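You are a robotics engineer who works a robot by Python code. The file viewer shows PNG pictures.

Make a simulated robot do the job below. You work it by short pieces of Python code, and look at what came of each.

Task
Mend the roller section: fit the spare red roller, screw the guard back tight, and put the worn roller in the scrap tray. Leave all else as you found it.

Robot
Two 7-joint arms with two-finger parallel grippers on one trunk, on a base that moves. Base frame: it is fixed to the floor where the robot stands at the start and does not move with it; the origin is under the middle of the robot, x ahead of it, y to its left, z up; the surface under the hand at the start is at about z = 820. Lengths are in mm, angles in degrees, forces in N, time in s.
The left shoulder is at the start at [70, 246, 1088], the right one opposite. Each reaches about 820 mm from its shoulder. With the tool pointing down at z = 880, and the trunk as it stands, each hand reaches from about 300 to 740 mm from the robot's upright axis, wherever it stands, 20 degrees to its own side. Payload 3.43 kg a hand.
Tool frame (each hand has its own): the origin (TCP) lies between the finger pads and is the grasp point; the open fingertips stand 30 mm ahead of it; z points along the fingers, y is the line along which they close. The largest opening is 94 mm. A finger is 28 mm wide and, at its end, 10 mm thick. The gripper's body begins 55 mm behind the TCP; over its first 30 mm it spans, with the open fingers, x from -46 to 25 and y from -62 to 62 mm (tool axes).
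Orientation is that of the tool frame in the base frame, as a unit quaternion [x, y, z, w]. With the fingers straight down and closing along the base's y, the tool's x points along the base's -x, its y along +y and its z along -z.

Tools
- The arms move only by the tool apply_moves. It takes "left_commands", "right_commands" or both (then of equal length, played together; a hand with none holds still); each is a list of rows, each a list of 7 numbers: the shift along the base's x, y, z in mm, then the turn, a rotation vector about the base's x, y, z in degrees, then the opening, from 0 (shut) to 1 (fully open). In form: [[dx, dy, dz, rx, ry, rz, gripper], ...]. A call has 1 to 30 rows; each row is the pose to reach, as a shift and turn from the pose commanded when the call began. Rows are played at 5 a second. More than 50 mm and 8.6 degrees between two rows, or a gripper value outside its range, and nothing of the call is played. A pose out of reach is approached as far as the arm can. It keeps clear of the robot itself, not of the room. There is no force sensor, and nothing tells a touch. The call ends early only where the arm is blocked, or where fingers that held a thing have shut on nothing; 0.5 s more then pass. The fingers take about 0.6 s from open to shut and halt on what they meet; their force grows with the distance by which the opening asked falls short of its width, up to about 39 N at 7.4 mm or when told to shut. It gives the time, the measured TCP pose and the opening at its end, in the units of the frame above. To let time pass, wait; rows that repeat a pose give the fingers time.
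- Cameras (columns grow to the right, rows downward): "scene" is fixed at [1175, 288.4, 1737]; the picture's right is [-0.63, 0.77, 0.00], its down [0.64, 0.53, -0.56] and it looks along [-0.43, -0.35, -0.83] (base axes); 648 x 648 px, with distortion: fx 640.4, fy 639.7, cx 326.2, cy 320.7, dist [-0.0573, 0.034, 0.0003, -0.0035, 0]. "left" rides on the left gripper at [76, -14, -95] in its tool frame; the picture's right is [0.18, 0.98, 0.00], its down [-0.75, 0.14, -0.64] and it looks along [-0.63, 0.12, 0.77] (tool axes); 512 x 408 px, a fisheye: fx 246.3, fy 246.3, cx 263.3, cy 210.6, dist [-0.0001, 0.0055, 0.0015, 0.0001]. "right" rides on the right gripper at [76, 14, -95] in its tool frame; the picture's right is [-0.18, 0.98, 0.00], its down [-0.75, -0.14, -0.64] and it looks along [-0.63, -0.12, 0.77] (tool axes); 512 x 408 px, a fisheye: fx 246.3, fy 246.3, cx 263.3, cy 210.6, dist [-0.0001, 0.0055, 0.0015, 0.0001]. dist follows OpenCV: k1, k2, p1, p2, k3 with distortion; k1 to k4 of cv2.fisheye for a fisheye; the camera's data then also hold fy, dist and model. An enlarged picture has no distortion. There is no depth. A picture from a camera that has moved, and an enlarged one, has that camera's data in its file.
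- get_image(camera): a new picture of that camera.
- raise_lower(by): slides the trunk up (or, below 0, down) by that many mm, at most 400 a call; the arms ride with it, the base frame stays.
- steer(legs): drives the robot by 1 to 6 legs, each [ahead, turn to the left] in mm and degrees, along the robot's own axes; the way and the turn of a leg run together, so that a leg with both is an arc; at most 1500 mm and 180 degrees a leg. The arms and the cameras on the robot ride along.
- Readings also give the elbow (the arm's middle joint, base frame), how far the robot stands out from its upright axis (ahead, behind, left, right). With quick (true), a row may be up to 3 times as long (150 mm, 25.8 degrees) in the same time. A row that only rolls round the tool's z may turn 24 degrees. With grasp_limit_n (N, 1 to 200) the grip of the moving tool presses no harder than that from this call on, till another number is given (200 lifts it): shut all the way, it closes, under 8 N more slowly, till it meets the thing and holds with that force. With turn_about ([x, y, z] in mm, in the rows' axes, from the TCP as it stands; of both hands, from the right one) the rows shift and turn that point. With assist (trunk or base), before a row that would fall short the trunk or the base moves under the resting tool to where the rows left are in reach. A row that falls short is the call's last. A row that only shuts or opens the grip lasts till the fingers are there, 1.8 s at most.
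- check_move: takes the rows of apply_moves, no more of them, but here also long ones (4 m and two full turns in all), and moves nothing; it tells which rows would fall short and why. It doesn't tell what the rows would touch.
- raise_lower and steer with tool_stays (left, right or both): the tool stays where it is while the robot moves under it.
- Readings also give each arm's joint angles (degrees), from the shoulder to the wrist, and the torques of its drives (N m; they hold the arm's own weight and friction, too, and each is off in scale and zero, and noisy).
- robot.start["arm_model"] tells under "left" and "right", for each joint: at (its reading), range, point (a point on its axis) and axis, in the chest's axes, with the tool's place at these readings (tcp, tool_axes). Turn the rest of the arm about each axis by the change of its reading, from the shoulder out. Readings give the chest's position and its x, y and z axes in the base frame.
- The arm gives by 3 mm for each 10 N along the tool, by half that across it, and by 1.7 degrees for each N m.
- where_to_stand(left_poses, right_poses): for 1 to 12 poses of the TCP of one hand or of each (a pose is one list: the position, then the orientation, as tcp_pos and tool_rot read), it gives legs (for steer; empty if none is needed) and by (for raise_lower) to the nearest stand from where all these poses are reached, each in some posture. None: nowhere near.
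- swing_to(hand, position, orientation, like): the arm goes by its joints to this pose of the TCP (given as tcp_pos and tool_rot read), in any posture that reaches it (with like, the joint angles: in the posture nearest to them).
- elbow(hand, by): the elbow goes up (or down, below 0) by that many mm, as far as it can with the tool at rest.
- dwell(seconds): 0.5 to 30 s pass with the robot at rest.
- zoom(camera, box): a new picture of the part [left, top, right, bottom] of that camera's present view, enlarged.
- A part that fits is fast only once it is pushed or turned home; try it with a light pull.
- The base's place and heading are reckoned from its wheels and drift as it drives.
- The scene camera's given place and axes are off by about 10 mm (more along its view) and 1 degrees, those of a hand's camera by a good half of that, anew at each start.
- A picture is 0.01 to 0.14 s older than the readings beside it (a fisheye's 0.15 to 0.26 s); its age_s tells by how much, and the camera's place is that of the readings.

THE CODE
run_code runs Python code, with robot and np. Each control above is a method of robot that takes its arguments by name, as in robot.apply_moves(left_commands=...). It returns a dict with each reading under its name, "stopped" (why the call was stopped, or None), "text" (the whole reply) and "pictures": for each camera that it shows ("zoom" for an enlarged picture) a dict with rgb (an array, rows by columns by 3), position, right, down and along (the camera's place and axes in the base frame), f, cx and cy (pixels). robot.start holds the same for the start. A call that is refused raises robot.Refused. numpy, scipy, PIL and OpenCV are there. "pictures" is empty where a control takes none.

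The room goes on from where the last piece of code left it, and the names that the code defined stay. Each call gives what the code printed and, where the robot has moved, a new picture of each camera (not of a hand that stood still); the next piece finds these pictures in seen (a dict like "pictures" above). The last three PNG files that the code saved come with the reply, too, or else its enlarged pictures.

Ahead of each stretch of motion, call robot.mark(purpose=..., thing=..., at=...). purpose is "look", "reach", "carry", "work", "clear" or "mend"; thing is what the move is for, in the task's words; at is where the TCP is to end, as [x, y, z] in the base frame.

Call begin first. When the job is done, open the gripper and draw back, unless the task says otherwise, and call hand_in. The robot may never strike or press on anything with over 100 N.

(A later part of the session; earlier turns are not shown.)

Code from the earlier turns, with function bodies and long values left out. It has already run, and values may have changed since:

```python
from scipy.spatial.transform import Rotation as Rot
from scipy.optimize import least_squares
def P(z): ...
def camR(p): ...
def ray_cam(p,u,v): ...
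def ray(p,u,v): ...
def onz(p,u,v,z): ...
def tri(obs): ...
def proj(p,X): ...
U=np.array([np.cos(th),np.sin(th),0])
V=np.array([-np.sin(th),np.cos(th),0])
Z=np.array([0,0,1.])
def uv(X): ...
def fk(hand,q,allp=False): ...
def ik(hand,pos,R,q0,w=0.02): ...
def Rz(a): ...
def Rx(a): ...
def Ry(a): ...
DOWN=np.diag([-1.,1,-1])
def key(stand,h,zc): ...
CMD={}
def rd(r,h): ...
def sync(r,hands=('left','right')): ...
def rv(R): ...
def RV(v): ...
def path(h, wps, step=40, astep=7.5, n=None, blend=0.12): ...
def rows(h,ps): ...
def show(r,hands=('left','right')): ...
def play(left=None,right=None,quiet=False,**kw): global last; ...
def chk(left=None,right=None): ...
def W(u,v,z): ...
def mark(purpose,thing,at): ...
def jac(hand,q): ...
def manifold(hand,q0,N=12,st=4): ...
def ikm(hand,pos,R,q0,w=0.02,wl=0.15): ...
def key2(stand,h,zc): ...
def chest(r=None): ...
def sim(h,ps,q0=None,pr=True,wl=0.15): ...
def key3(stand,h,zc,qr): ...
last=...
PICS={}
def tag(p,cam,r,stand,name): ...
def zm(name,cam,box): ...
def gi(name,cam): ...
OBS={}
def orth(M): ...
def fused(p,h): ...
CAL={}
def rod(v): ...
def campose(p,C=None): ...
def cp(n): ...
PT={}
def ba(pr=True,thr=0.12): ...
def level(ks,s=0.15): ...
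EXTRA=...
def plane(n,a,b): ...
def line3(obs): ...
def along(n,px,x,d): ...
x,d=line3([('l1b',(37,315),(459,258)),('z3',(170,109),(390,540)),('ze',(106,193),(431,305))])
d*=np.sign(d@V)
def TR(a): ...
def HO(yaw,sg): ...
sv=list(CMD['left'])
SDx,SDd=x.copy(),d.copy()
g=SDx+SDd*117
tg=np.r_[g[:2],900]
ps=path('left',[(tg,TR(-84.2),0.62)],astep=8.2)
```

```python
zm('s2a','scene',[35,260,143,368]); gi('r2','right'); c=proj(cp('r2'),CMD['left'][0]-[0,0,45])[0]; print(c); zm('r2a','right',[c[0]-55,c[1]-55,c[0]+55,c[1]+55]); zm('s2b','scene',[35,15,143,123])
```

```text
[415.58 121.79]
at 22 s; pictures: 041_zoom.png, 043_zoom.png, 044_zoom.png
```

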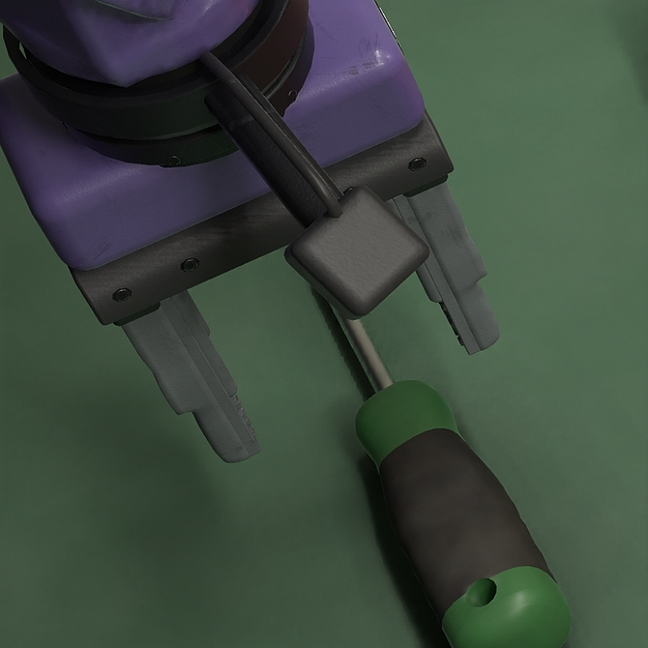

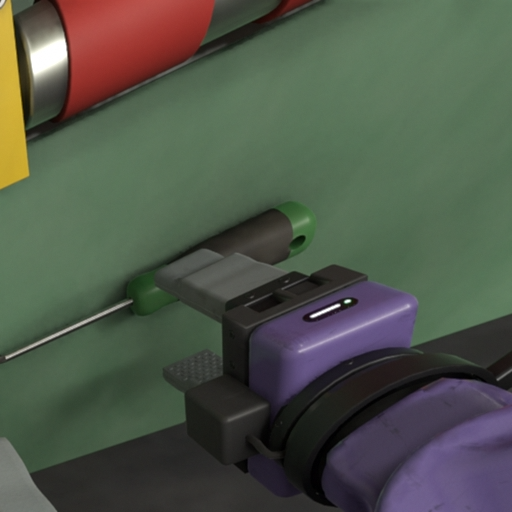

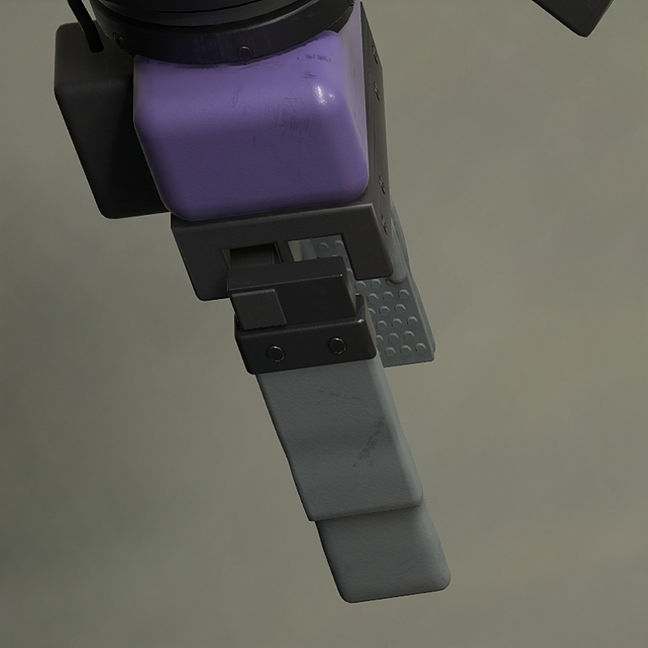

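```python
OBS['l2a']=dict(h1=(315.5,346),h2=(293,243),b_nr=(240,378),b_fl=(381,203),g_fi=(147,191),g_fo=(169,273))
OBS['l2b']={'sdtip':(188,410),'L:pp59':(426,177),'L:mp59':(386,276),'L:pm59':(130,123)}
OBS['l2c']=dict(sdhole=(271,220))
OBS['r2a']=dict(sdhole=(298,243),g_fi=(29,176))
OBS['l2']={'L:b1':(155,258),'L:b2':(215.7,268),'L:b3':(357,281),'L:b4':(399,283)}
OBS['l2b']['L:b2']=(105,490)
OBS['s2a']={'L:b4':(122,295),'L:b3':(189,265),'L:b1':(418,163),'L:pp59':(260,452),'L:pm59':(469,354),'sdhole':(481,592)}
PT.update({'L:pp59':np.array([13,29.5,30.]),'L:mp59':np.array([-13,29.5,30.]),'L:pm59':np.array([13,-29.5,30.]),'L:b1':np.array([22,-40,-45.]),'L:b3':np.array([22,20,-45.]),'L:b4':np.array([22,40,-45.])})
EXTRA.append(lambda G:np.r_[G['L:pp59'][1]-29.55,G['L:mp59'][1]-29.55,G['L:pm59'][1]+29.55,G['L:pp59'][2]-30,G['L:mp59'][2]-30,G['L:pm59'][2]-30]/1.0)
EXTRA.append(lambda G:np.r_[G['L:pp59']*[1,-1,1]-G['L:pm59'],G['L:pp59']*[-1,1,1]-G['L:mp59']]/0.4)
for k in ('g_no','g_fo','h2'): OBS['z6'].pop(k)
ba()
```

```text
cost 25.45124159954199 n 327
scene [-1.88 13.03  8.97  0.42  0.16  0.35] +- [3.76 3.78 4.38 0.16 0.21 0.2 ]
left [ 3.43 -4.64 -8.6   0.2  -0.04 -0.33] +- [0.8  0.53 1.18 0.15 0.16 0.17]
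right [  2.56   6.3  -12.61  -0.27   0.23  -0.09] +- [2.06 2.06 1.94 0.24 0.23 0.21]
('stand', 0) [ 0.89  0.79 -0.06] +- [2.41 2.97 0.19]
h1 [ 878.14 -158.75  825.49] +- [1.07 1.14 1.4 ]
h2 [ 877.96 -118.54  825.5 ] +- [0.99 1.05 1.4 ]
b_fr [ 898.04 -178.34  825.48] +- [1.13 1.21 1.4 ]
b_nr [ 858.34 -178.55  825.47] +- [1.17 1.24 1.41]
g_ni [597.62 -29.6  883.55] +- [1.74 1.76 1.24]
g_no [597.56 -47.76 883.61] +- [1.74 1.78 1.24]
g_fi [897.61 -28.39 883.6 ] +- [0.78 0.86 1.22]
g_fo [897.32 -47.48 883.68] +- [0.8  0.89 1.23]
sA [675.63 -35.82 887.98] +- [1.48 1.5  1.32]
sB [819.39 -35.5  887.96] +- [1.02 1.08 1.32]
f_nl [610.2  298.86 829.12] +- [2.24 1.78 1.54]
b_nl [858.26 -98.83 825.48] +- [1.02 1.07 1.4 ]
b_fl [897.82 -98.57 825.45] +- [0.93 0.98 1.4 ]
f_fr [882.43 -57.33 829.1 ] +- [0.94 0.98 1.53]
f_nr [612.78 -58.49 829.11] +- [1.64 1.72 1.54]
sdtip [1027.88  -54.43  824.17] +- [0.72 0.98 1.52]
sdhole [1009.75  134.23  850.31] +- [0.6  0.76 1.35]
L:pp59 [13.02 30.2  30.28] +- [0.3  0.31 0.61]
L:mp59 [-12.97  29.93  30.33] +- [0.32 0.38 0.64]
L:pm59 [ 13.19 -30.31  30.27] +- [0.4  0.32 0.64]
L:b1 [ 22.1  -39.69 -62.11] +- [1.78 0.63 1.77]
L:b3 [ 23.36  21.77 -62.83] +- [1.16 0.69 1.38]
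L:b4 [ 23.35  39.27 -62.98] +- [1.01 0.72 1.31]
big [('z6', 'g_ni', np.float64(0.12)), ('z6', 'g_fi', np.float64(0.12)), ('z6', 'sA', np.float64(0.13)), ('z6', 'sB', np.float64(0.15)), ('z6', 'f_nl', np.float64(0.27)), ('zr1', 'g_ni', np.float64(0.23))]
at 22 s; pictures: none, as the robot has not moved
```

```python
def tool(h,p=None):
    p=p or PICS[list(PICS)[-1]]; t,R=fused(p,h); e=CAL.get((h,p['t']),np.zeros(6)); return t+e[:3],rod(e[3:])@R
def wp(k,p=None):
    if k[1]==':': t,R=tool('left' if k[0]=='L' else 'right',p); return t+R@PT[k]
    return PT[k]
def zat(name,cam,X,half):
    p=gi('_'+cam,cam); c=proj(cp(p),X)[0]; H,Wd=p['rgb'].shape[:2]
    c=np.clip(c,half,[Wd-half,H-half]); return zm(name,cam,[c[0]-half,c[1]-half,c[0]+half,c[1]+half])
def pred(n):
    p=cp(n); o={}
    for k in PT:
        X=wp(k,PICS[n])
        if (X-p['position'])@p['along']>0:
            c=proj(p,X)[0]
            if 0<=c[0]<p['rgb'].shape[1] and 0<=c[1]<p['rgb'].shape[0]: o[k]=tuple(c.round(1).tolist())
    print(n,o)
zat('r2b','right',wp('L:mp59')+W(0,-45,-20),36); pred('r2b'); pred('r2a')
zm('r2c','right',[150,120,370,290])
```

```text
r2b {'sdtip': (19.0, 260.8), 'L:pp59': (473.9, 221.8), 'L:mp59': (387.5, 258.5), 'L:pm59': (467.4, 45.4)}
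r2a {'g_fi': (29.0, 176.3), 'sdhole': (297.2, 242.8), 'L:pp59': (207.5, 349.0), 'L:mp59': (165.3, 366.9), 'L:pm59': (204.3, 262.8), 'L:b1': (342.0, 282.3), 'L:b3': (334.4, 389.5), 'L:b4': (331.7, 416.0)}
at 22 s; pictures: 046_zoom.png, 047_zoom.png
```

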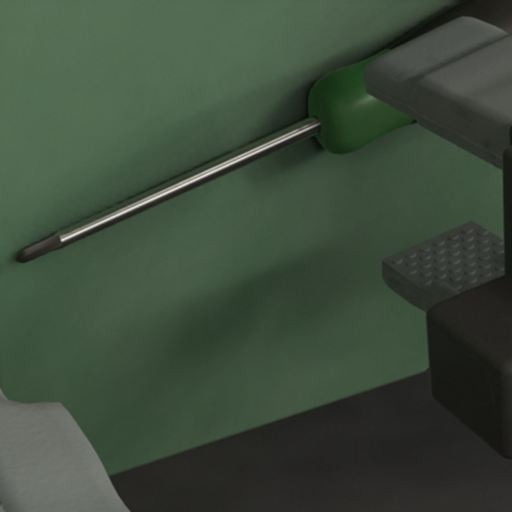

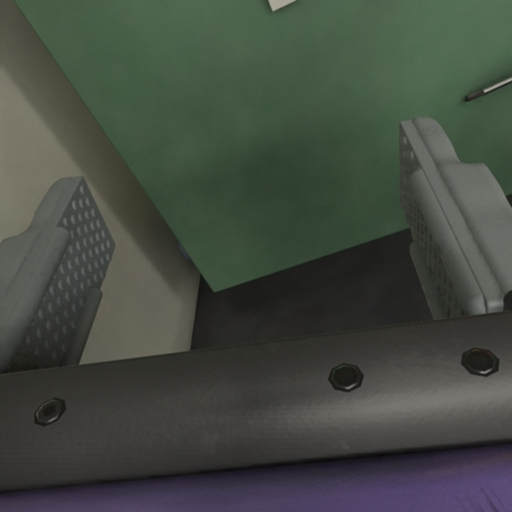

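```python
OBS['r2b']={'sdtip':(17,259),'L:pp59':(472,222),'L:mp59':(383,262)}
OBS['r2c']={'R:pm':(82,177),'R:mm':(115,246),'R:pp':(400,122),'R:b2':(49.5,411),'R:b3':(346,377),'R:b4':(480,362),'sdtip':(465,99)}
OBS['s2b']={'R:pm':(434,361)}
PT.update({'R:pm':np.array([13,-47.5,30.]),'R:mm':np.array([-13,-47.5,30.]),'R:pp':np.array([13,47.5,30.]),'R:b2':np.array([23,-22,-62.]),'R:b3':np.array([23,22,-62.]),'R:b4':np.array([23,39.5,-62.]),'L:b2':np.array([23,-22,-62.])})
EXTRA.append(lambda G:np.r_[G['R:pp']-G['L:pp59']-[0,17.55,0],G['R:pp']*[1,-1,1]-G['R:pm'],G['R:pp']*[-1,-1,1]-G['R:mm']]/0.4)
EXTRA.append(lambda G:np.r_[G['R:b2']-G['L:b2'],G['R:b3']-G['L:b3'],G['R:b4']-G['L:b4'],G['L:b1']*[1,-1,1]-G['L:b4'],G['L:b2']*[1,-1,1]-G['L:b3']]/0.15)
for k in ('f_nl',): OBS['z6'].pop(k)
OBS['zr1'].pop('g_ni')
ba()
x,d=line3([('l1b',(37,315),(459,258)),('z3',(170,109),(390,540)),('l2b',(188,410),(268,0)),('r2b',(17,259),(320,124))]); d*=np.sign(d@V)
print(uv(x),uv(d)*100,uv(x+117*d))
for px in [(66,311),(238,289),(258,256),(262,316),(288,252),(291,311),(350,235),(352,310),(420,224),(421,302),(445,226),(459,258)]: print(px,along('l1b',px,x,d))
```

```text
cost 27.632639602188426 n 384
scene [ 0.8  13.27 11.27  0.46  0.29  0.34] +- [2.92 2.98 3.29 0.15 0.16 0.12]
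left [ 4.3  -4.76 -9.34  0.13 -0.08 -0.23] +- [0.53 0.27 0.87 0.12 0.1  0.1 ]
right [  5.49   6.86 -11.75  -0.59   0.23   0.07] +- [0.55 0.29 0.89 0.11 0.11 0.11]
('stand', 0) [0.83 0.13 0.06] +- [1.63 2.26 0.17]
h1 [ 877.47 -158.12  826.47] +- [0.66 0.68 1.02]
h2 [ 877.38 -117.93  826.47] +- [0.64 0.64 1.02]
b_fr [ 897.33 -177.66  826.46] +- [0.75 0.77 1.03]
b_nr [ 857.67 -177.82  826.46] +- [0.73 0.74 1.03]
g_ni [596.67 -29.44 884.35] +- [1.07 1.01 0.92]
g_no [596.46 -47.49 884.38] +- [1.05 1.01 0.92]
g_fi [897.03 -27.96 884.37] +- [0.51 0.54 0.9 ]
g_fo [896.72 -47.06 884.45] +- [0.54 0.58 0.91]
sA [674.57 -35.52 888.65] +- [0.9  0.83 0.98]
sB [818.81 -35.09 888.64] +- [0.67 0.65 0.98]
f_nl [609.54 299.54 829.96] +- [1.54 1.18 1.22]
b_nl [857.72 -98.24 826.46] +- [0.69 0.67 1.02]
b_fl [897.29 -97.99 826.43] +- [0.62 0.62 1.02]
f_fr [882.03 -56.79 829.95] +- [0.7  0.65 1.21]
f_nr [611.93 -58.   829.95] +- [1.   1.   1.23]
sdtip [1027.33  -54.32  824.62] +- [0.54 0.57 0.99]
sdhole [1009.7   134.7   850.77] +- [0.54 0.62 1.08]
L:pp59 [13.33 30.35 30.24] +- [0.24 0.25 0.61]
L:mp59 [-13.18  30.2   30.42] +- [0.28 0.31 0.64]
L:pm59 [ 13.54 -30.49  30.25] +- [0.34 0.23 0.64]
L:b2 [ 24.08 -21.66 -63.52] +- [0.67 0.22 0.89]
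L:b1 [ 23.65 -39.59 -63.4 ] +- [0.75 0.33 0.96]
L:b3 [ 24.06  21.69 -63.53] +- [0.66 0.23 0.9 ]
L:b4 [ 23.66  39.57 -63.39] +- [0.74 0.33 0.96]
R:pm [ 13.44 -48.    30.19] +- [0.38 0.42 0.78]
R:mm [-13.61 -47.97  30.05] +- [0.36 0.42 0.78]
R:pp [13.46 47.95 30.16] +- [0.29 0.3  0.7 ]
R:b2 [ 24.09 -21.67 -63.51] +- [0.67 0.27 0.89]
R:b3 [ 24.06  21.71 -63.53] +- [0.67 0.23 0.9 ]
R:b4 [ 23.68  39.57 -63.37] +- [0.75 0.34 0.96]
big [('z6', 'g_ni', np.float64(0.16)), ('z6', 'g_fi', np.float64(0.14)), ('z6', 'sB', np.float64(0.17)), ('l2', 'L:b2', np.float64(0.15)), ('r2c', 'sdtip', np.float64(0.12))]
[1027.53  -54.55  823.62] [-10.38  99.25   6.45] [1015.38   61.58  831.17]
(66, 311) (15.3, 0.0)
(238, 289) (102.9, 0.17)
(258, 256) (113.3, 13.32)
(262, 316) (114.1, 13.93)
(288, 252) (127.7, 13.29)
(291, 311) (128.4, 13.29)
(350, 235) (156.8, 16.95)
(352, 310) (157.9, 16.3)
(420, 224) (188.7, 17.53)
(421, 302) (190.6, 16.52)
(445, 226) (200.1, 15.26)
(459, 258) (207.4, 0.82)
at 22 s; pictures: none, as the robot has not moved
```

```python
SDx,SDd=x.copy(),d.copy()
t,R=tool('left',PICS['l2']); CMD['left'][0],CMD['left'][1]=t,R
t,R=tool('right',PICS['l2']); CMD['right'][0],CMD['right'][1]=t,R
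yt=np.cross(-Z,SDd); yt/=np.linalg.norm(yt); Rg=np.stack([SDd,yt,np.cross(SDd,yt)],1)
pg=SDx+SDd*116-Rg[:,2]*19.5; print(uv(pg),rv(Rg@CMD['left'][1].T))
SDpick=(pg.copy(),Rg.copy())
mark('reach','screwdriver',pg)
ps=path('left',[(pg+[0,0,22],Rg,0.55),(pg,Rg,0.5)],step=22)
r=play(left=ps+[(pg,Rg,0.0)])
zm('l3b','left',[185,60,365,250])
```

```text
[1015.61   59.33  850.57] [ 3.55 -1.4   0.29]
left pos [ 944.8 -375.5  851.2] uv [1014.97   58.97  851.2 ] d [-0.73 -0.06  0.63] dR [ 0.04 -0.22  0.22] w 26.4 
   q [108.8, 0.8, 24.5, 61.3, -15.3, -65.4, -24.6] tq [17.73, 2.83, 2.32, -6.88, 0.06, -0.02, -0.22] elb [ 788.  216. 1223.]
t 23.8 stopped None chest [381.0, -107.6, 1152.8] [380.9, -109.8, -37.8]
at 24 s; pictures: scene, left, 049_zoom.png
```

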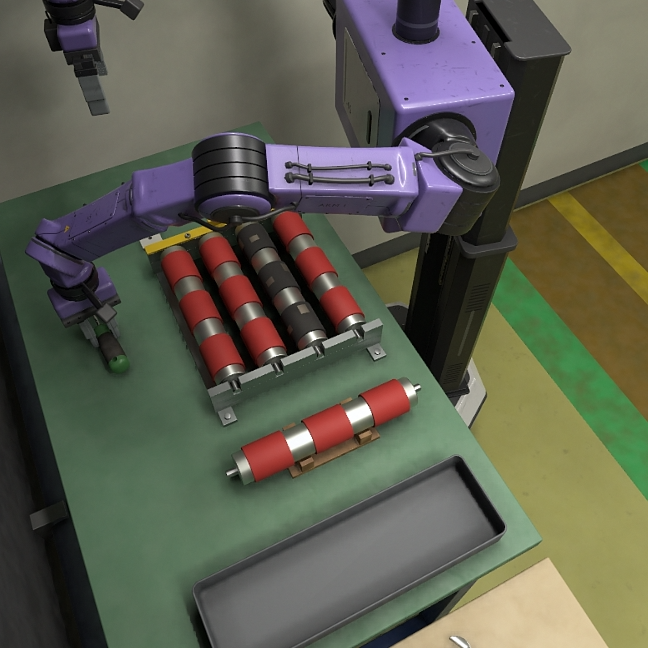

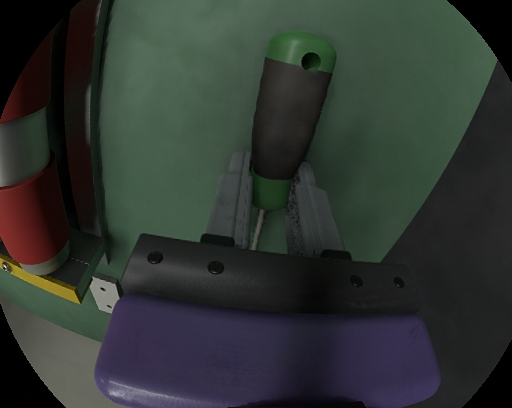

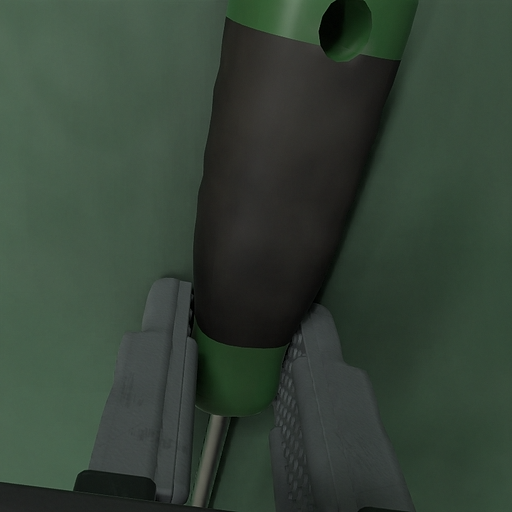

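```python
RH=HO(-10,-1); axp=W(912,-15,1020); pL=axp-RH[:,2]*19.5
pl=path('left',[(pg+[0,0,60],RV(rv(RH@Rg.T)*0.04)@Rg),(pL,RH)],step=35,astep=8.2)
sim('left',pl[::2])
pR=axp+[0,0,92+30+15]
pr_=path('right',[(pR,TR(80),0.7)],n=len(pl)); sim('right',pr_[::3]); chk(left=pl,right=pr_)
for p,R,g in pl[::2]: print('tip',uv(p+R@[-116,0,19.5]).round(),'end',uv(p+R@[92,0,19.5]).round())
```

```text
[1016.   59.  859.] [110.   1.  25.  62. -15. -66. -25.] 0.0 el [ 787.  216. 1226.]
[1013.   58.  909.] [118.  -1.  24.  68. -18. -67. -24.] 0.0 el [ 771.  213. 1267.]
[997.  49. 927.] [126.  -6.  23.  78. -30. -61. -21.] 0.0 el [ 747.  191. 1297.]
[981.  40. 941.] [129.  -6.  29.  87. -50. -64. -10.] 0.0 el [ 737.  189. 1312.]
[965.  30. 955.] [130.  -6.  34.  95. -67. -71.  -0.] 0.0 el [ 732.  188. 1318.]
[949.  21. 970.] [130.  -6.  38. 103. -80. -81.   7.] 0.0 el [ 730.  187. 1319.]
[933.  12. 984.] [129.  -6.  40. 109. -90. -93.  12.] 0.0 el [ 732.  186. 1316.]
[917.   2. 998.] [ 128.   -6.   41.  115.  -98. -104.   13.] 0.0 el [ 735.  185. 1313.]
[ 901.   -7. 1013.] [ 128.   -6.   40.  120. -107. -113.   13.] 0.0 el [ 736.  186. 1310.]
[ 893.  -12. 1020.] [ 128.   -6.   38.  123. -112. -116.   11.] 0.0 el [ 737.  187. 1311.]
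[ 876. -181. 1141.] [147.  16.  38.  84.  -4. -93.  61.] 0.0 el [ 562. -290. 1377.]
[ 882. -153. 1144.] [144.  14.  43.  81.  -5. -95.  51.] 0.0 el [ 575. -284. 1370.]
[ 888. -124. 1147.] [140.  12.  48.  78.  -6. -98.  40.] 0.0 el [ 590. -275. 1361.]
[ 895.  -94. 1150.] [ 137.    9.   54.   74.   -8. -101.   28.] 0.0 el [ 605. -263. 1351.]
[ 901.  -64. 1152.] [ 133.    6.   59.   69.   -9. -105.   17.] 0.0 el [ 620. -247. 1340.]
[ 908.  -35. 1155.] [ 130.    2.   63.   64.  -10. -109.    5.] 0.0 el [ 634. -228. 1327.]
[ 912.  -15. 1157.] [ 127.   -1.   66.   59.  -10. -112.   -4.] 0.0 el [ 642. -213. 1318.]
left hand would fall short: row 8, 9 (row 8: the arm would meet the other arm; short by 8.0 mm and 5.0 degrees; another posture of the arm reaches the last pose; with assist the robot looks for a place from which the rows are in reach)
right hand would fall short: row 8, 9 (row 8: the arm would meet the other arm; short by 5.0 mm and 3.0 degrees; another posture of the arm reaches the last pose; with assist the robot looks for a place from which the rows are in reach)
tip [1027.  -54.  832.] end [1007.  152.  846.]
tip [1017.  -55.  875.] end [1012.  151.  902.]
tip [989. -57. 877.] end [1013.  141.  934.]
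tip [964. -56. 874.] end [1011.  126.  965.]
tip [943. -50. 872.] end [1005.  105.  996.]
tip [928. -42. 873.] end [ 993.   81. 1027.]
tip [918. -33. 876.] end [ 976.   54. 1056.]
tip [913. -25. 884.] end [ 954.   26. 1081.]
tip [912. -17. 896.] end [ 927.   -2. 1103.]
tip [912. -15. 904.] end [ 912.  -15. 1112.]
at 24 s; pictures: scene
```

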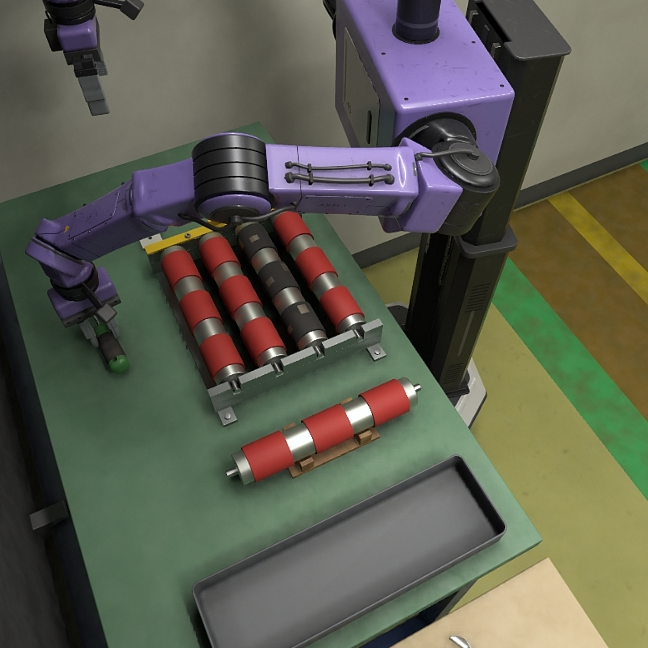

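```python
axp=W(915,-15,1025); pL=axp-RH[:,2]*19.5; pR=axp+[0,0,92+30+15]
pl=path('left',[(pg+[0,0,100],RV(rv(RH@Rg.T)*0.14)@Rg),(pL,RH)],step=40,astep=8.2)
p0=CMD['right'][0]
pr_=path('right',[(p0+(pR-p0)*[0.1,0.1,0.8],TR(36),0.85),(pR,TR(80),0.7)],n=len(pl)+1)
for p,R,g in pl[::2]: print('tip',uv(p+R@[-116,0,19.5]).round(),'end',uv(p+R@[92,0,19.5]).round())
c=chk(left=pl,right=pr_)
if 'every row' in c['text'] and 'short' not in c['text']:
    mark('carry','screwdriver',pL); r=play(left=pl,right=pr_)
    zat('s4a','scene',axp+[0,0,-10],80); zm('l4a','left',[185,20,375,250]); zm('r4a','right',[160,100,340,260])
```

```text
tip [1026.  -54.  832.] end [1008.  152.  848.]
tip [1014.  -51.  888.] end [1022.  153.  927.]
tip [989. -50. 902.] end [1024.  142.  973.]
tip [964. -48. 896.] end [1019.  123. 1001.]
tip [945. -43. 891.] end [1009.   99. 1029.]
tip [930. -35. 890.] end [ 993.   72. 1056.]
tip [921. -27. 891.] end [ 972.   43. 1080.]
tip [916. -20. 898.] end [ 946.   14. 1101.]
tip [915. -15. 907.] end [ 919.  -12. 1115.]
every row is in reach
left pos [ 805.8 -390.9 1024.4] uv [ 895.5   -13.73 1024.4 ] d [-1.16 -1.79 -0.6 ] dR [-0.18  0.23 -0.15] w 26.4 
   q [132.6, -10.1, 36.8, 122.9, -110.7, -111.3, 12.9] tq [10.94, 5.77, 2.32, -4.65, -0.27, -0.9, -0.24] elb [ 717.  170. 1324.]
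right pos [ 822.4 -399.8 1162.9] uv [ 914.31  -14.78 1162.9 ] d [-0.53  0.49  0.9 ] dR [-0.1  -0.05  0.13] w 65.0 
   q [128.1, -2.5, 64.9, 57.3, -8.1, -112.1, -4.6] tq [14.97, 5.12, 4.42, -4.14, -0.08, 0.01, -0.06] elb [ 642. -204. 1320.]
t 28.0 stopped None chest [381.0, -107.9, 1153.0] [380.9, -109.8, -37.8]
at 28 s; pictures: scene, right, left, 056_zoom.png, 057_zoom.png, 058_zoom.png
```

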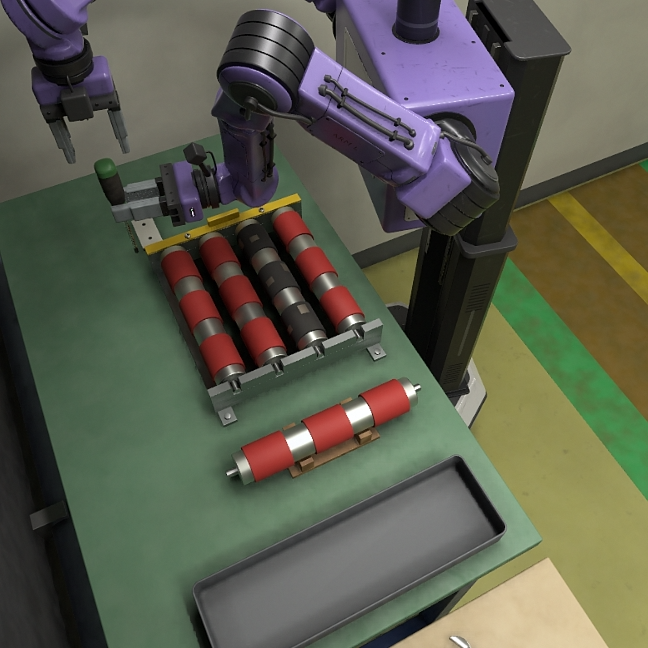

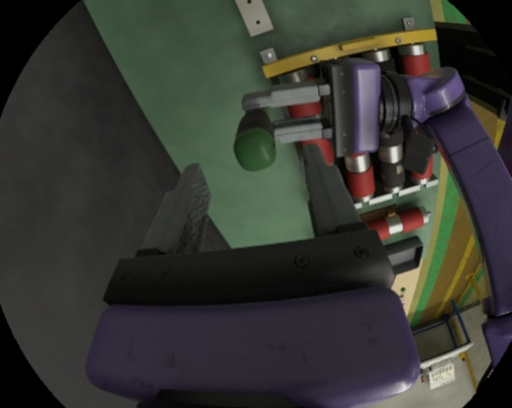

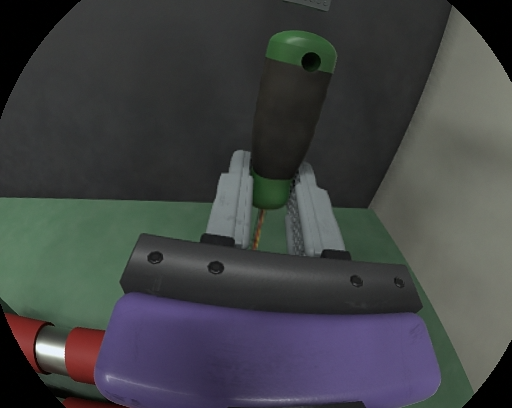

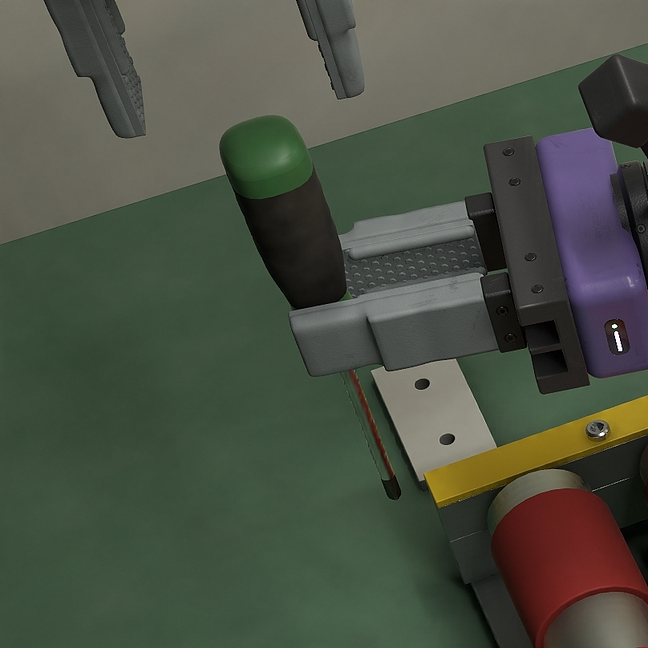

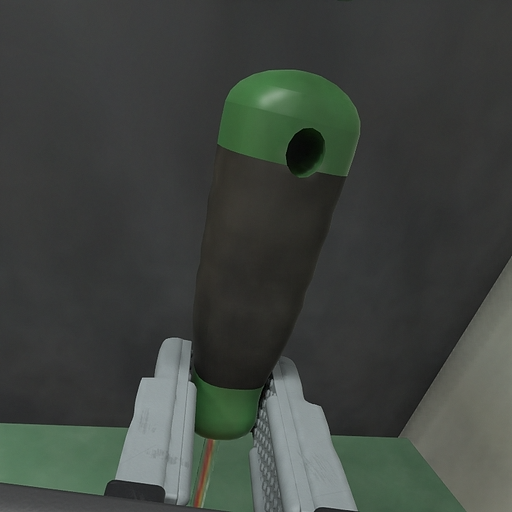

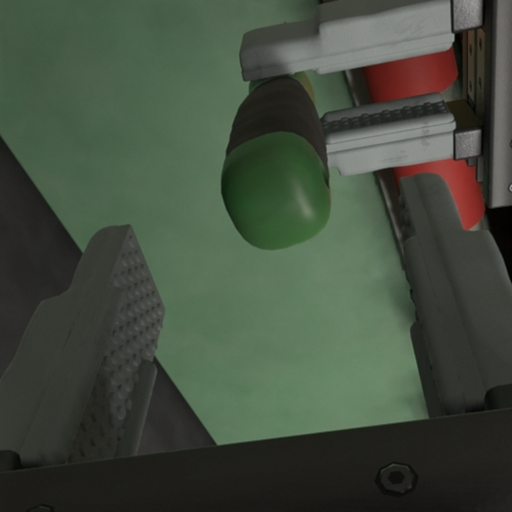

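```python
zm('r4b','right',[235,0,345,90]); pred('r4b'); zm('r4c','right',[350,5,450,90]); pred('r4c'); zm('r4d','right',[345,160,445,250]); pred('r4d'); pred('s4a')
```

```text
r4b {'h1': (78.8, 52.5), 'h2': (116.8, 186.9), 'b_fr': (10.1, 7.3), 'g_fi': (147.3, 463.3), 'g_fo': (132.7, 414.6), 'sB': (322.4, 369.3), 'b_nl': (176.1, 224.3), 'b_fl': (91.2, 267.3), 'f_fr': (155.1, 361.2), 'L:mp59': (60.0, 503.3), 'L:b3': (409.9, 501.8), 'L:b4': (412.8, 421.2)}
r4c {'g_ni': (354.1, 243.9), 'g_no': (366.0, 193.1), 'sA': (189.4, 301.8), 'f_nr': (257.5, 203.3)}
r4d {'f_nl': (366.8, 144.4), 'R:b4': (70.0, 442.4)}
s4a {'h1': (422.0, 383.9), 'h2': (447.0, 439.4), 'b_fr': (370.9, 370.6), 'b_nr': (449.0, 344.3), 'g_fi': (435.7, 503.5), 'g_fo': (423.5, 473.7), 'sB': (597.2, 427.7), 'b_nl': (499.1, 453.6), 'b_fl': (419.1, 481.7), 'f_fr': (475.2, 526.2), 'sdtip': (170.5, 646.4), 'L:pp59': (275.0, 232.6), 'L:mp59': (293.2, 281.5), 'L:pm59': (289.2, 341.3), 'L:b1': (533.2, 290.1), 'L:b3': (510.8, 181.3), 'L:b4': (504.3, 151.9), 'R:pm': (99.7, 93.7), 'R:mm': (104.0, 143.5), 'R:pp': (371.0, 44.2), 'L:b2': (526.5, 256.9)}
at 28 s; pictures: 060_zoom.png, 061_zoom.png, 062_zoom.png
```

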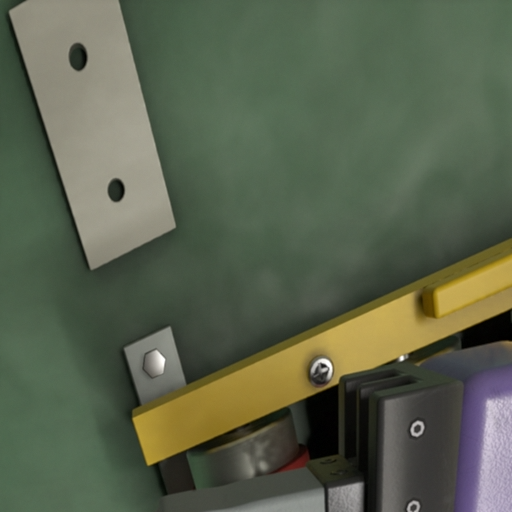

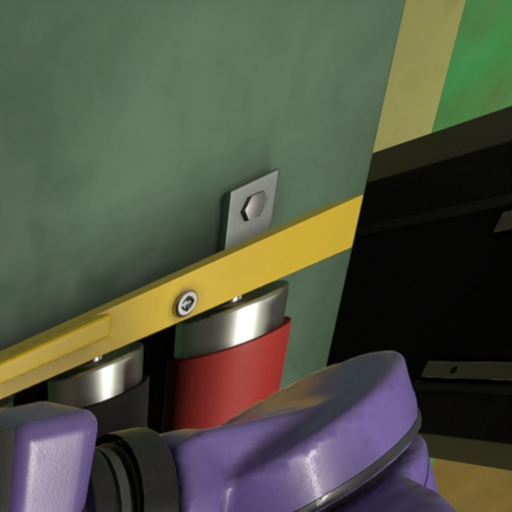

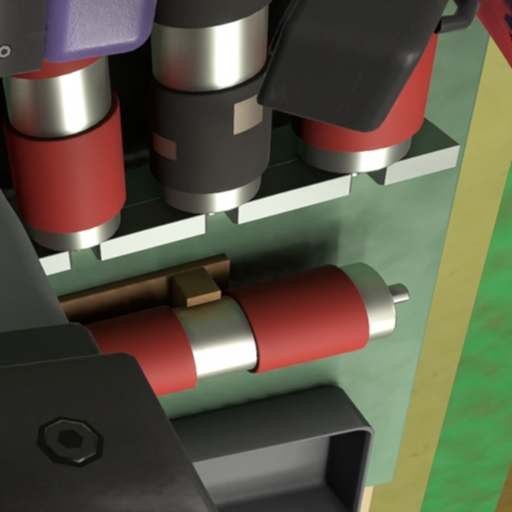

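```python
OBS['r4b']={'h1':(78.5,57),'h2':(116,190),'b_fr':(9,12),'g_fi':(147,465),'g_fo':(132,416),'sB':(321,372),'b_nl':(175.5,227),'b_fl':(90.5,270),'f_fr':(154,363.5),'L:b4':(417.5,428),'L:b3':(414,508)}
OBS['r4c']={'g_ni':(351,247),'g_no':(363,196),'sA':(187,303.5),'f_nr':(255,206)}
OBS['r4d']={'R:b4':(70,440.5),'k_ni':(458,147),'k_no':(456,165),'w_ni':(238,205),'w_no':(239,223),'w_fi':(205,214),'w_fo':(205,233)}
OBS['z2'].update(w_ni=(407,221),w_no=(418,243),w_fi=(376,235),w_fo=(386,255))
OBS['s4a']={'h1':(422,384),'h2':(447,439),'L:b4':(508,152),'L:b3':(514.5,182),'L:b2':(530.5,257),'L:b1':(537,289.5)}
ba()
print('pose corr',{k:v for k,v in CAL.items() if not isinstance(k,str) and k[1]==last['t']})
zat('s4b','scene',axp+[0,0,45],54); zat('s4c','scene',axp+[0,0,-75],54); zm('r4e','right',[220,95,300,175])
```

```text
cost 33.07126374402054 n 498
scene [ 1.01 13.06 11.24  0.47  0.29  0.33] +- [2.1  2.36 2.23 0.11 0.12 0.09]
left [ 4.44 -4.67 -9.88  0.13 -0.09 -0.23] +- [0.46 0.24 0.58 0.11 0.09 0.09]
right [  5.66   6.7  -12.36  -0.57   0.26   0.11] +- [0.48 0.23 0.59 0.08 0.08 0.09]
('stand', 0) [ 1.1  -0.28  0.08] +- [1.21 1.63 0.12]
h1 [ 877.52 -157.94  827.09] +- [0.51 0.51 0.81]
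h2 [ 877.42 -117.83  827.1 ] +- [0.49 0.47 0.8 ]
b_fr [ 897.46 -177.49  827.09] +- [0.58 0.6  0.81]
b_nr [ 857.71 -177.7   827.08] +- [0.61 0.59 0.81]
g_ni [596.9  -29.42 884.9 ] +- [0.81 0.74 0.67]
g_no [596.69 -47.5  884.93] +- [0.8  0.74 0.67]
g_fi [897.03 -27.93 884.92] +- [0.41 0.39 0.65]
g_fo [896.72 -47.08 885.  ] +- [0.43 0.42 0.66]
sA [674.8  -35.52 889.19] +- [0.67 0.61 0.74]
sB [818.96 -35.02 889.19] +- [0.49 0.46 0.73]
k_no [595.22 284.5  880.97] +- [1.08 1.1  1.22]
k_ni [596.4  271.54 882.11] +- [1.06 1.08 1.2 ]
f_nl [609.69 299.44 830.49] +- [1.16 1.02 0.96]
w_ni [700.37 271.55 881.76] +- [0.93 1.03 1.16]
w_no [700.06 285.44 880.85] +- [0.92 1.01 1.15]
w_fi [717.74 271.82 881.46] +- [0.88 0.98 1.12]
w_fo [718.17 285.23 881.86] +- [0.9  1.   1.14]
b_nl [857.73 -98.14 827.09] +- [0.53 0.5  0.81]
b_fl [897.34 -97.88 827.05] +- [0.48 0.46 0.8 ]
f_fr [882.14 -56.71 830.48] +- [0.53 0.48 0.95]
f_nr [612.14 -57.95 830.48] +- [0.78 0.74 0.96]
sdtip [1027.37  -54.28  825.12] +- [0.47 0.52 0.81]
sdhole [1009.75  134.83  851.36] +- [0.48 0.54 0.86]
L:pp59 [13.35 30.45 29.95] +- [0.23 0.23 0.46]
L:mp59 [-13.18  30.32  30.11] +- [0.27 0.29 0.49]
L:pm59 [ 13.53 -30.48  29.99] +- [0.32 0.22 0.52]
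L:b2 [ 24.59 -21.54 -64.34] +- [0.43 0.17 0.59]
L:b1 [ 24.27 -39.36 -64.27] +- [0.44 0.24 0.6 ]
L:b3 [ 24.58  21.55 -64.36] +- [0.43 0.17 0.58]
L:b4 [ 24.28  39.34 -64.25] +- [0.43 0.23 0.59]
R:pm [ 13.46 -48.13  29.93] +- [0.36 0.39 0.61]
R:mm [-13.6  -48.1   29.77] +- [0.36 0.39 0.61]
R:pp [13.47 48.04 29.89] +- [0.27 0.28 0.53]
R:b2 [ 24.6  -21.55 -64.32] +- [0.44 0.21 0.6 ]
R:b3 [ 24.57  21.57 -64.37] +- [0.45 0.18 0.6 ]
R:b4 [ 24.31  39.34 -64.21] +- [0.44 0.24 0.6 ]
big [('z6', 'g_ni', np.float64(0.16)), ('z6', 'g_fi', np.float64(0.13)), ('z6', 'sB', np.float64(0.17)), ('l2', 'L:b2', np.float64(0.15)), ('l2', 'L:b4', np.float64(0.13)), ('r2c', 'sdtip', np.float64(0.12))]
pose corr {('right', 28.0): array([-0.29, -0.3 , -0.04, -0.  ,  0.03,  0.01]), ('left', 28.0): array([ 0.07,  0.81,  0.09, -0.01,  0.  , -0.01])}
at 28 s; pictures: 064_zoom.png, 066_zoom.png, 067_zoom.png
```

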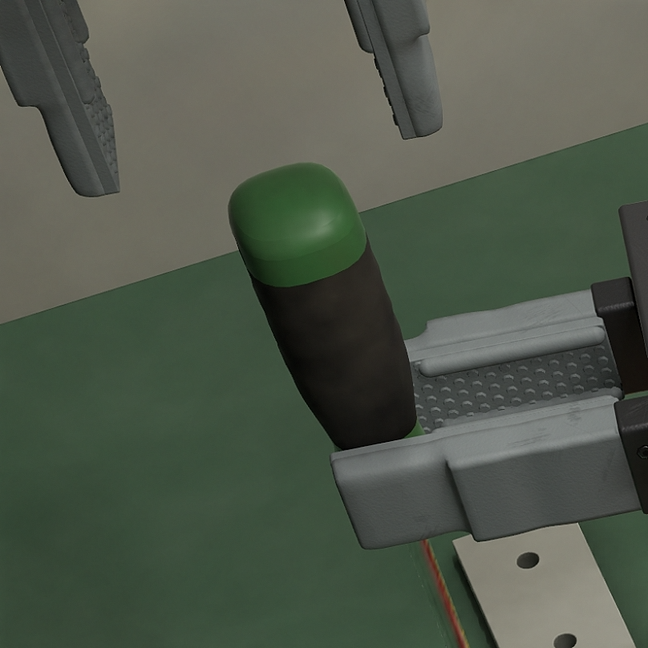

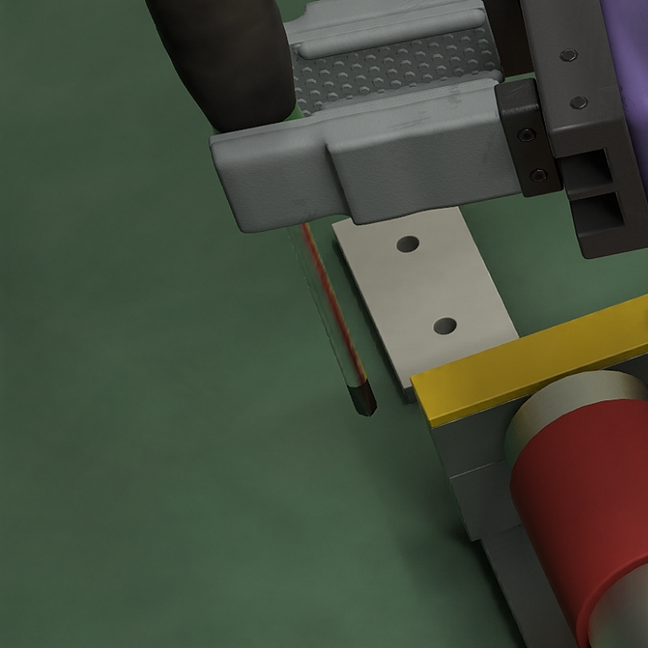

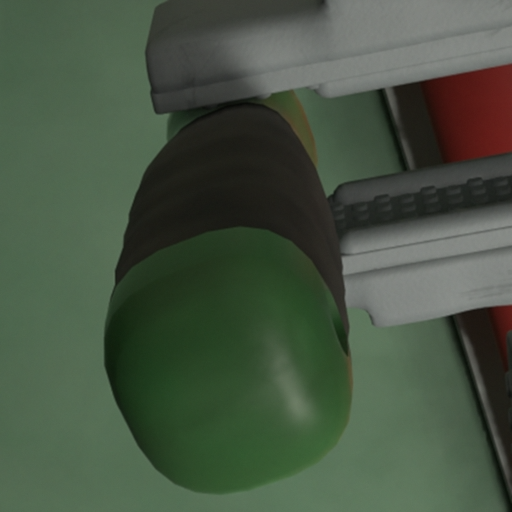

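```python
def cray(n,*px):
    p=cp(n); ds=[ray(p,*q)[1] for q in px]; d=np.mean(ds,0); return p['position'],d/np.linalg.norm(d)
def fitaxis(rays,x0,d0):
    a=np.cross(d0,[0.3,0.5,0.81]); a/=np.linalg.norm(a); b=np.cross(d0,a)
    def mk(v):
        d=d0+a*v[2]+b*v[3]; return x0+a*v[0]+b*v[1],d/np.linalg.norm(d)
    def f(v):
        x,d=mk(v); return [(o-x)@np.cross(d,r_)/np.linalg.norm(np.cross(d,r_)) for o,r_ in rays]
    r=least_squares(f,np.zeros(4)); print('res',r.fun); return mk(r.x)
rays=[cray('s4c',(369,415)),cray('s4c',(288,228),(309,224)),cray('s4b',(251,277),(367,240)),cray('l4a',(218,146),(349,176)),cray('l4a',(192,505),(204,508)),cray('l4a',(195,415),(252,425)),cray('r4e',(167,135),(312,135)),cray('r4e',(116,275),(344,275))]
xa,da=fitaxis(rays,axp,Z); print(uv(xa),uv(da)*100)
print('tip',along('s4c',(369,415),xa,da))
tl,Rl=tool('left',PICS['l4a']); print('in left',Rl.T@(xa-tl),Rl.T@da*100)
o,dh=cray('l4a',(305.5,152))
ss=np.linspace(60,140,801); X=o+ss[:,None]*dh; rr=np.linalg.norm(np.cross(X-xa,da),axis=1); X=X[np.argmax(rr<16.3)]; hv=X-xa-da*((X-xa)@da); print('hole',(X-xa)@da,np.degrees(np.arctan2(-hv@V,-hv@U)))
zb_=xa[2]+74
for n,pts in (('r4e',[(118,282),(132,265),(160,250),(200,235),(240,227),(270,232),(300,252),(325,285)]),('s4b',[(252,278),(265,286),(285,288),(310,283),(340,271),(358,260),(366,248)]),('l4a',[(219,146),(240,154),(280,166),(325,175),(348,176)])):
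    for q in pts:
        e=uv(onz(cp(n),*q,zb_)-(xa+74*da)); print(n,round(np.degrees(np.arctan2(e[1],e[0]))),round(np.hypot(e[0],e[1]),1))
```

```text
res [ 0.14 -0.37 -0.09  0.44  0.63 -0.94 -0.13 -0.18]
[ 913.48  -16.79 1025.  ] [  0.73   0.58 100.  ]
tip (-118.2, 0.14)
in left [-0.03  1.23 19.2 ] [100.    -0.23   0.52]
hole 75.14552673124028 -5.702985660241912
r4e -54 16.4
r4e -64 16.2
r4e -79 15.4
r4e -99 15.3
r4e -117 16.2
r4e -131 16.4
r4e -147 16.0
r4e -167 15.3
s4b 37 18.5
s4b 51 19.9
s4b 66 20.1
s4b 83 19.4
s4b 107 19.2
s4b 122 19.6
s4b 136 18.8
l4a 142 38.3
l4a 150 42.1
l4a 160 44.6
l4a 171 41.1
l4a -178 33.2
at 28 s; pictures: none, as the robot has not moved
```

```python
for h in ('left','right'): CMD[h][0],CMD[h][1]=tool(h,PICS['l4a'])
def align(a,b):
    c=np.cross(a,b); s=np.linalg.norm(c); return np.eye(3) if s<1e-9 else Rot.from_rotvec(c/s*np.arctan2(s,a@b)).as_matrix()
RR=align(Z,da)@TR(85); pR=xa+da*51.5
ps=path('right',[(pR+da*50,RR,0.65),(pR,RR,0.55)],step=25); c=chk(right=ps)
if 'short' not in c['text']:
    mark('reach','screwdriver',pR); r=play(right=ps+[(pR,RR,0.0)]); show(r,['left'])
    HOV=dict(left=list(CMD['left']),right=list(CMD['right']))
    zat('s5a','scene',axp+[0,0,-10],80)
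```

```text
every row is in reach
right pos [ 821.3 -403.6 1076.5] uv [ 914.92  -18.69 1076.5 ] d [ 0.04 -2.44  0.  ] dR [ 0.35  0.01 -0.  ] w 30.6 
   q [121.5, 1.0, 63.8, 67.2, -20.1, -99.3, -11.5] tq [14.94, 3.92, 5.04, -4.3, -0.38, 0.04, -0.03] elb [ 659. -229. 1294.]
t 30.3 stopped None chest [381.1, -107.8, 1152.8] [380.9, -109.8, -37.8]
left pos [ 806.8 -390.6 1025.6] uv [ 896.28  -13.04 1025.6 ] d [ 0.99 -1.4   0.56] dR [0.03 0.11 0.22] w 26.4 
   q [132.6, -10.0, 36.8, 122.8, -110.8, -111.0, 12.7] tq [11.42, 6.38, 2.97, -4.18, -0.54, -0.96, -0.34] elb [ 716.  171. 1328.]
t 30.3 stopped None chest [381.1, -107.8, 1152.8] [380.9, -109.8, -37.8]
at 30 s; pictures: scene, right, left, 071_zoom.png
```

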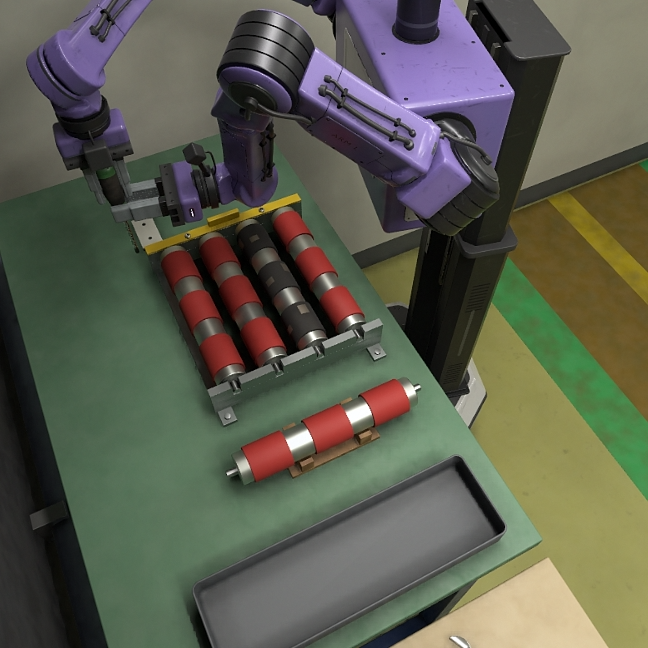

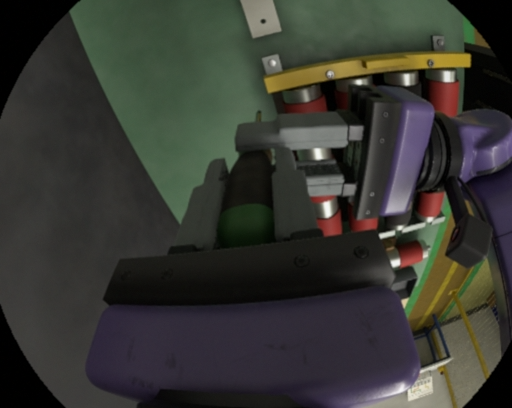

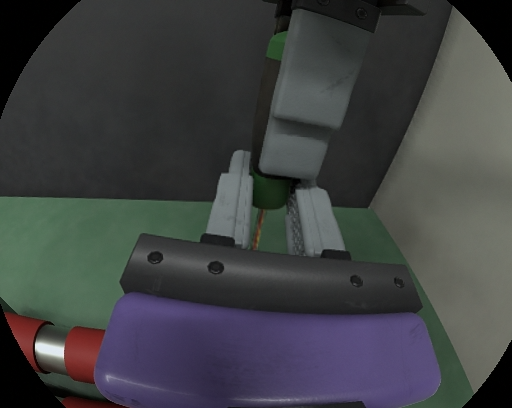

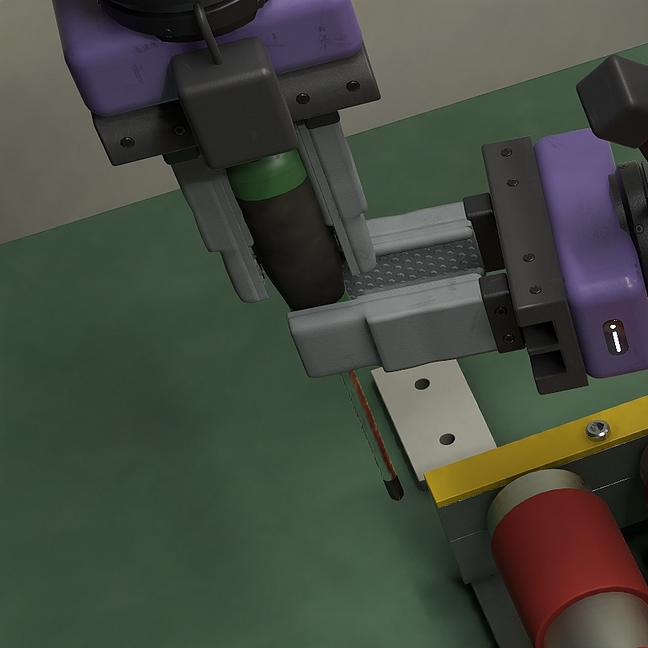

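```python
OBS['s5a']={'h1':(422,384),'h2':(447,439),'L:b4':(506.5,152.5),'L:b3':(513,183),'L:b2':(529,258),'L:b1':(535.5,290)}
def segd(a,b,c,d):
    A=a+np.linspace(0,1,40)[:,None]*(b-a); e=d-c; t=np.clip((A-c)@e/(e@e),0,1); return np.linalg.norm(A-c-t[:,None]*e,axis=1).min()
def skel(h,q):
    ob,Rb=chest(); p,R,pts=fk(h,q,True); return [Rb@x+ob for x in (pts[1],pts[3],pts[5],p-R[:,2]*70,p+R[:,2]*30)]
def los(h,q,X):
    s=skel(h,q); c=cp('s4a')['position']; return [round(segd(a,b,c,X)) for a,b in zip(s[:-1],s[1:])]
pL,RL=CMD['left'][:2]
RW=RV(-U*25)@TR(-100); pW=W(810,260,975)
pl=path('left',[(pL-RL[:,2]*50-Z*12,RV(rv(RW@RL.T)*0.1)@RL,0.8),(pW,RW,0.8)],step=40,astep=8.2)
pl=[(pL,RL,0.7)]+[(p,R,0.7) for p,R,g in pl]
qs=sim('left',pl[::2]+pl[-1:]); print(los('left',qs[-1],PT['sA']),los('left',qs[-1],PT['sB'])); chk(left=pl)
for p,R,g in pl[:8]: print([ (R.T@(xa+da*s-p)).round().tolist() for s in (0,-30,-60)])
```

```text
[ 895.  -12. 1025.] [ 129.   -6.   38.  123. -112. -115.   11.] 0.0 el [ 733.  187. 1316.]
[ 866.   -7. 1018.] [ 130.   -6.   43.  126. -104. -117.   16.] 0.0 el [ 731.  188. 1319.]
[ 843.   19. 1010.] [ 131.    1.   48.  132.  -97. -113.   20.] 0.0 el [ 737.  219. 1327.]
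[ 838.   53. 1005.] [ 132.   13.   50.  137.  -96. -104.   19.] 0.0 el [ 745.  278. 1329.]
[ 833.   88. 1000.] [132.  27.  50. 141. -96. -95.  15.] 0.0 el [ 745.  348. 1320.]
[829. 122. 995.] [130.  44.  52. 144. -93. -90.   7.] 0.8 el [ 733.  428. 1284.]
[824. 157. 990.] [117.  64.  65. 144. -85. -92.  -3.] 4.1 el [ 706.  500. 1210.]
[819. 191. 985.] [117.  79.  65. 144. -77. -87. -13.] 0.0 el [ 653.  542. 1179.]
[815. 226. 980.] [117.  90.  65. 140. -64. -85. -21.] 0.0 el [ 606.  564. 1153.]
[811. 256. 976.] [116.  98.  64. 135. -52. -87. -27.] 0.0 el [ 573.  572. 1135.]
[810. 260. 975.] [116.  99.  64. 134. -50. -88. -27.] 0.0 el [ 569.  573. 1133.]
[253, 104, 104, 148] [349, 111, 111, 141]
left hand would fall short: row 12, 13, 14 (row 12: joint 4 at its end (1 is at the shoulder); short by 19.0 mm and 8.0 degrees; another posture of the arm reaches the last pose; with assist the robot looks for a place from which the rows are in reach)
[[-0.0, 1.0, 19.0], [-30.0, 1.0, 19.0], [-60.0, 1.0, 19.0]]
[[2.0, 2.0, 26.0], [-28.0, 1.0, 27.0], [-58.0, 0.0, 27.0]]
[[11.0, 5.0, 47.0], [-19.0, 2.0, 50.0], [-49.0, -0.0, 52.0]]
[[21.0, 18.0, 64.0], [-8.0, 13.0, 69.0], [-37.0, 8.0, 74.0]]
[[25.0, 40.0, 66.0], [-3.0, 33.0, 74.0], [-31.0, 25.0, 82.0]]
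[[24.0, 63.0, 63.0], [-3.0, 54.0, 74.0], [-29.0, 44.0, 84.0]]
[[19.0, 85.0, 58.0], [-6.0, 74.0, 72.0], [-30.0, 64.0, 85.0]]
[[10.0, 107.0, 53.0], [-12.0, 94.0, 69.0], [-35.0, 82.0, 85.0]]
at 30 s; pictures: scene
```

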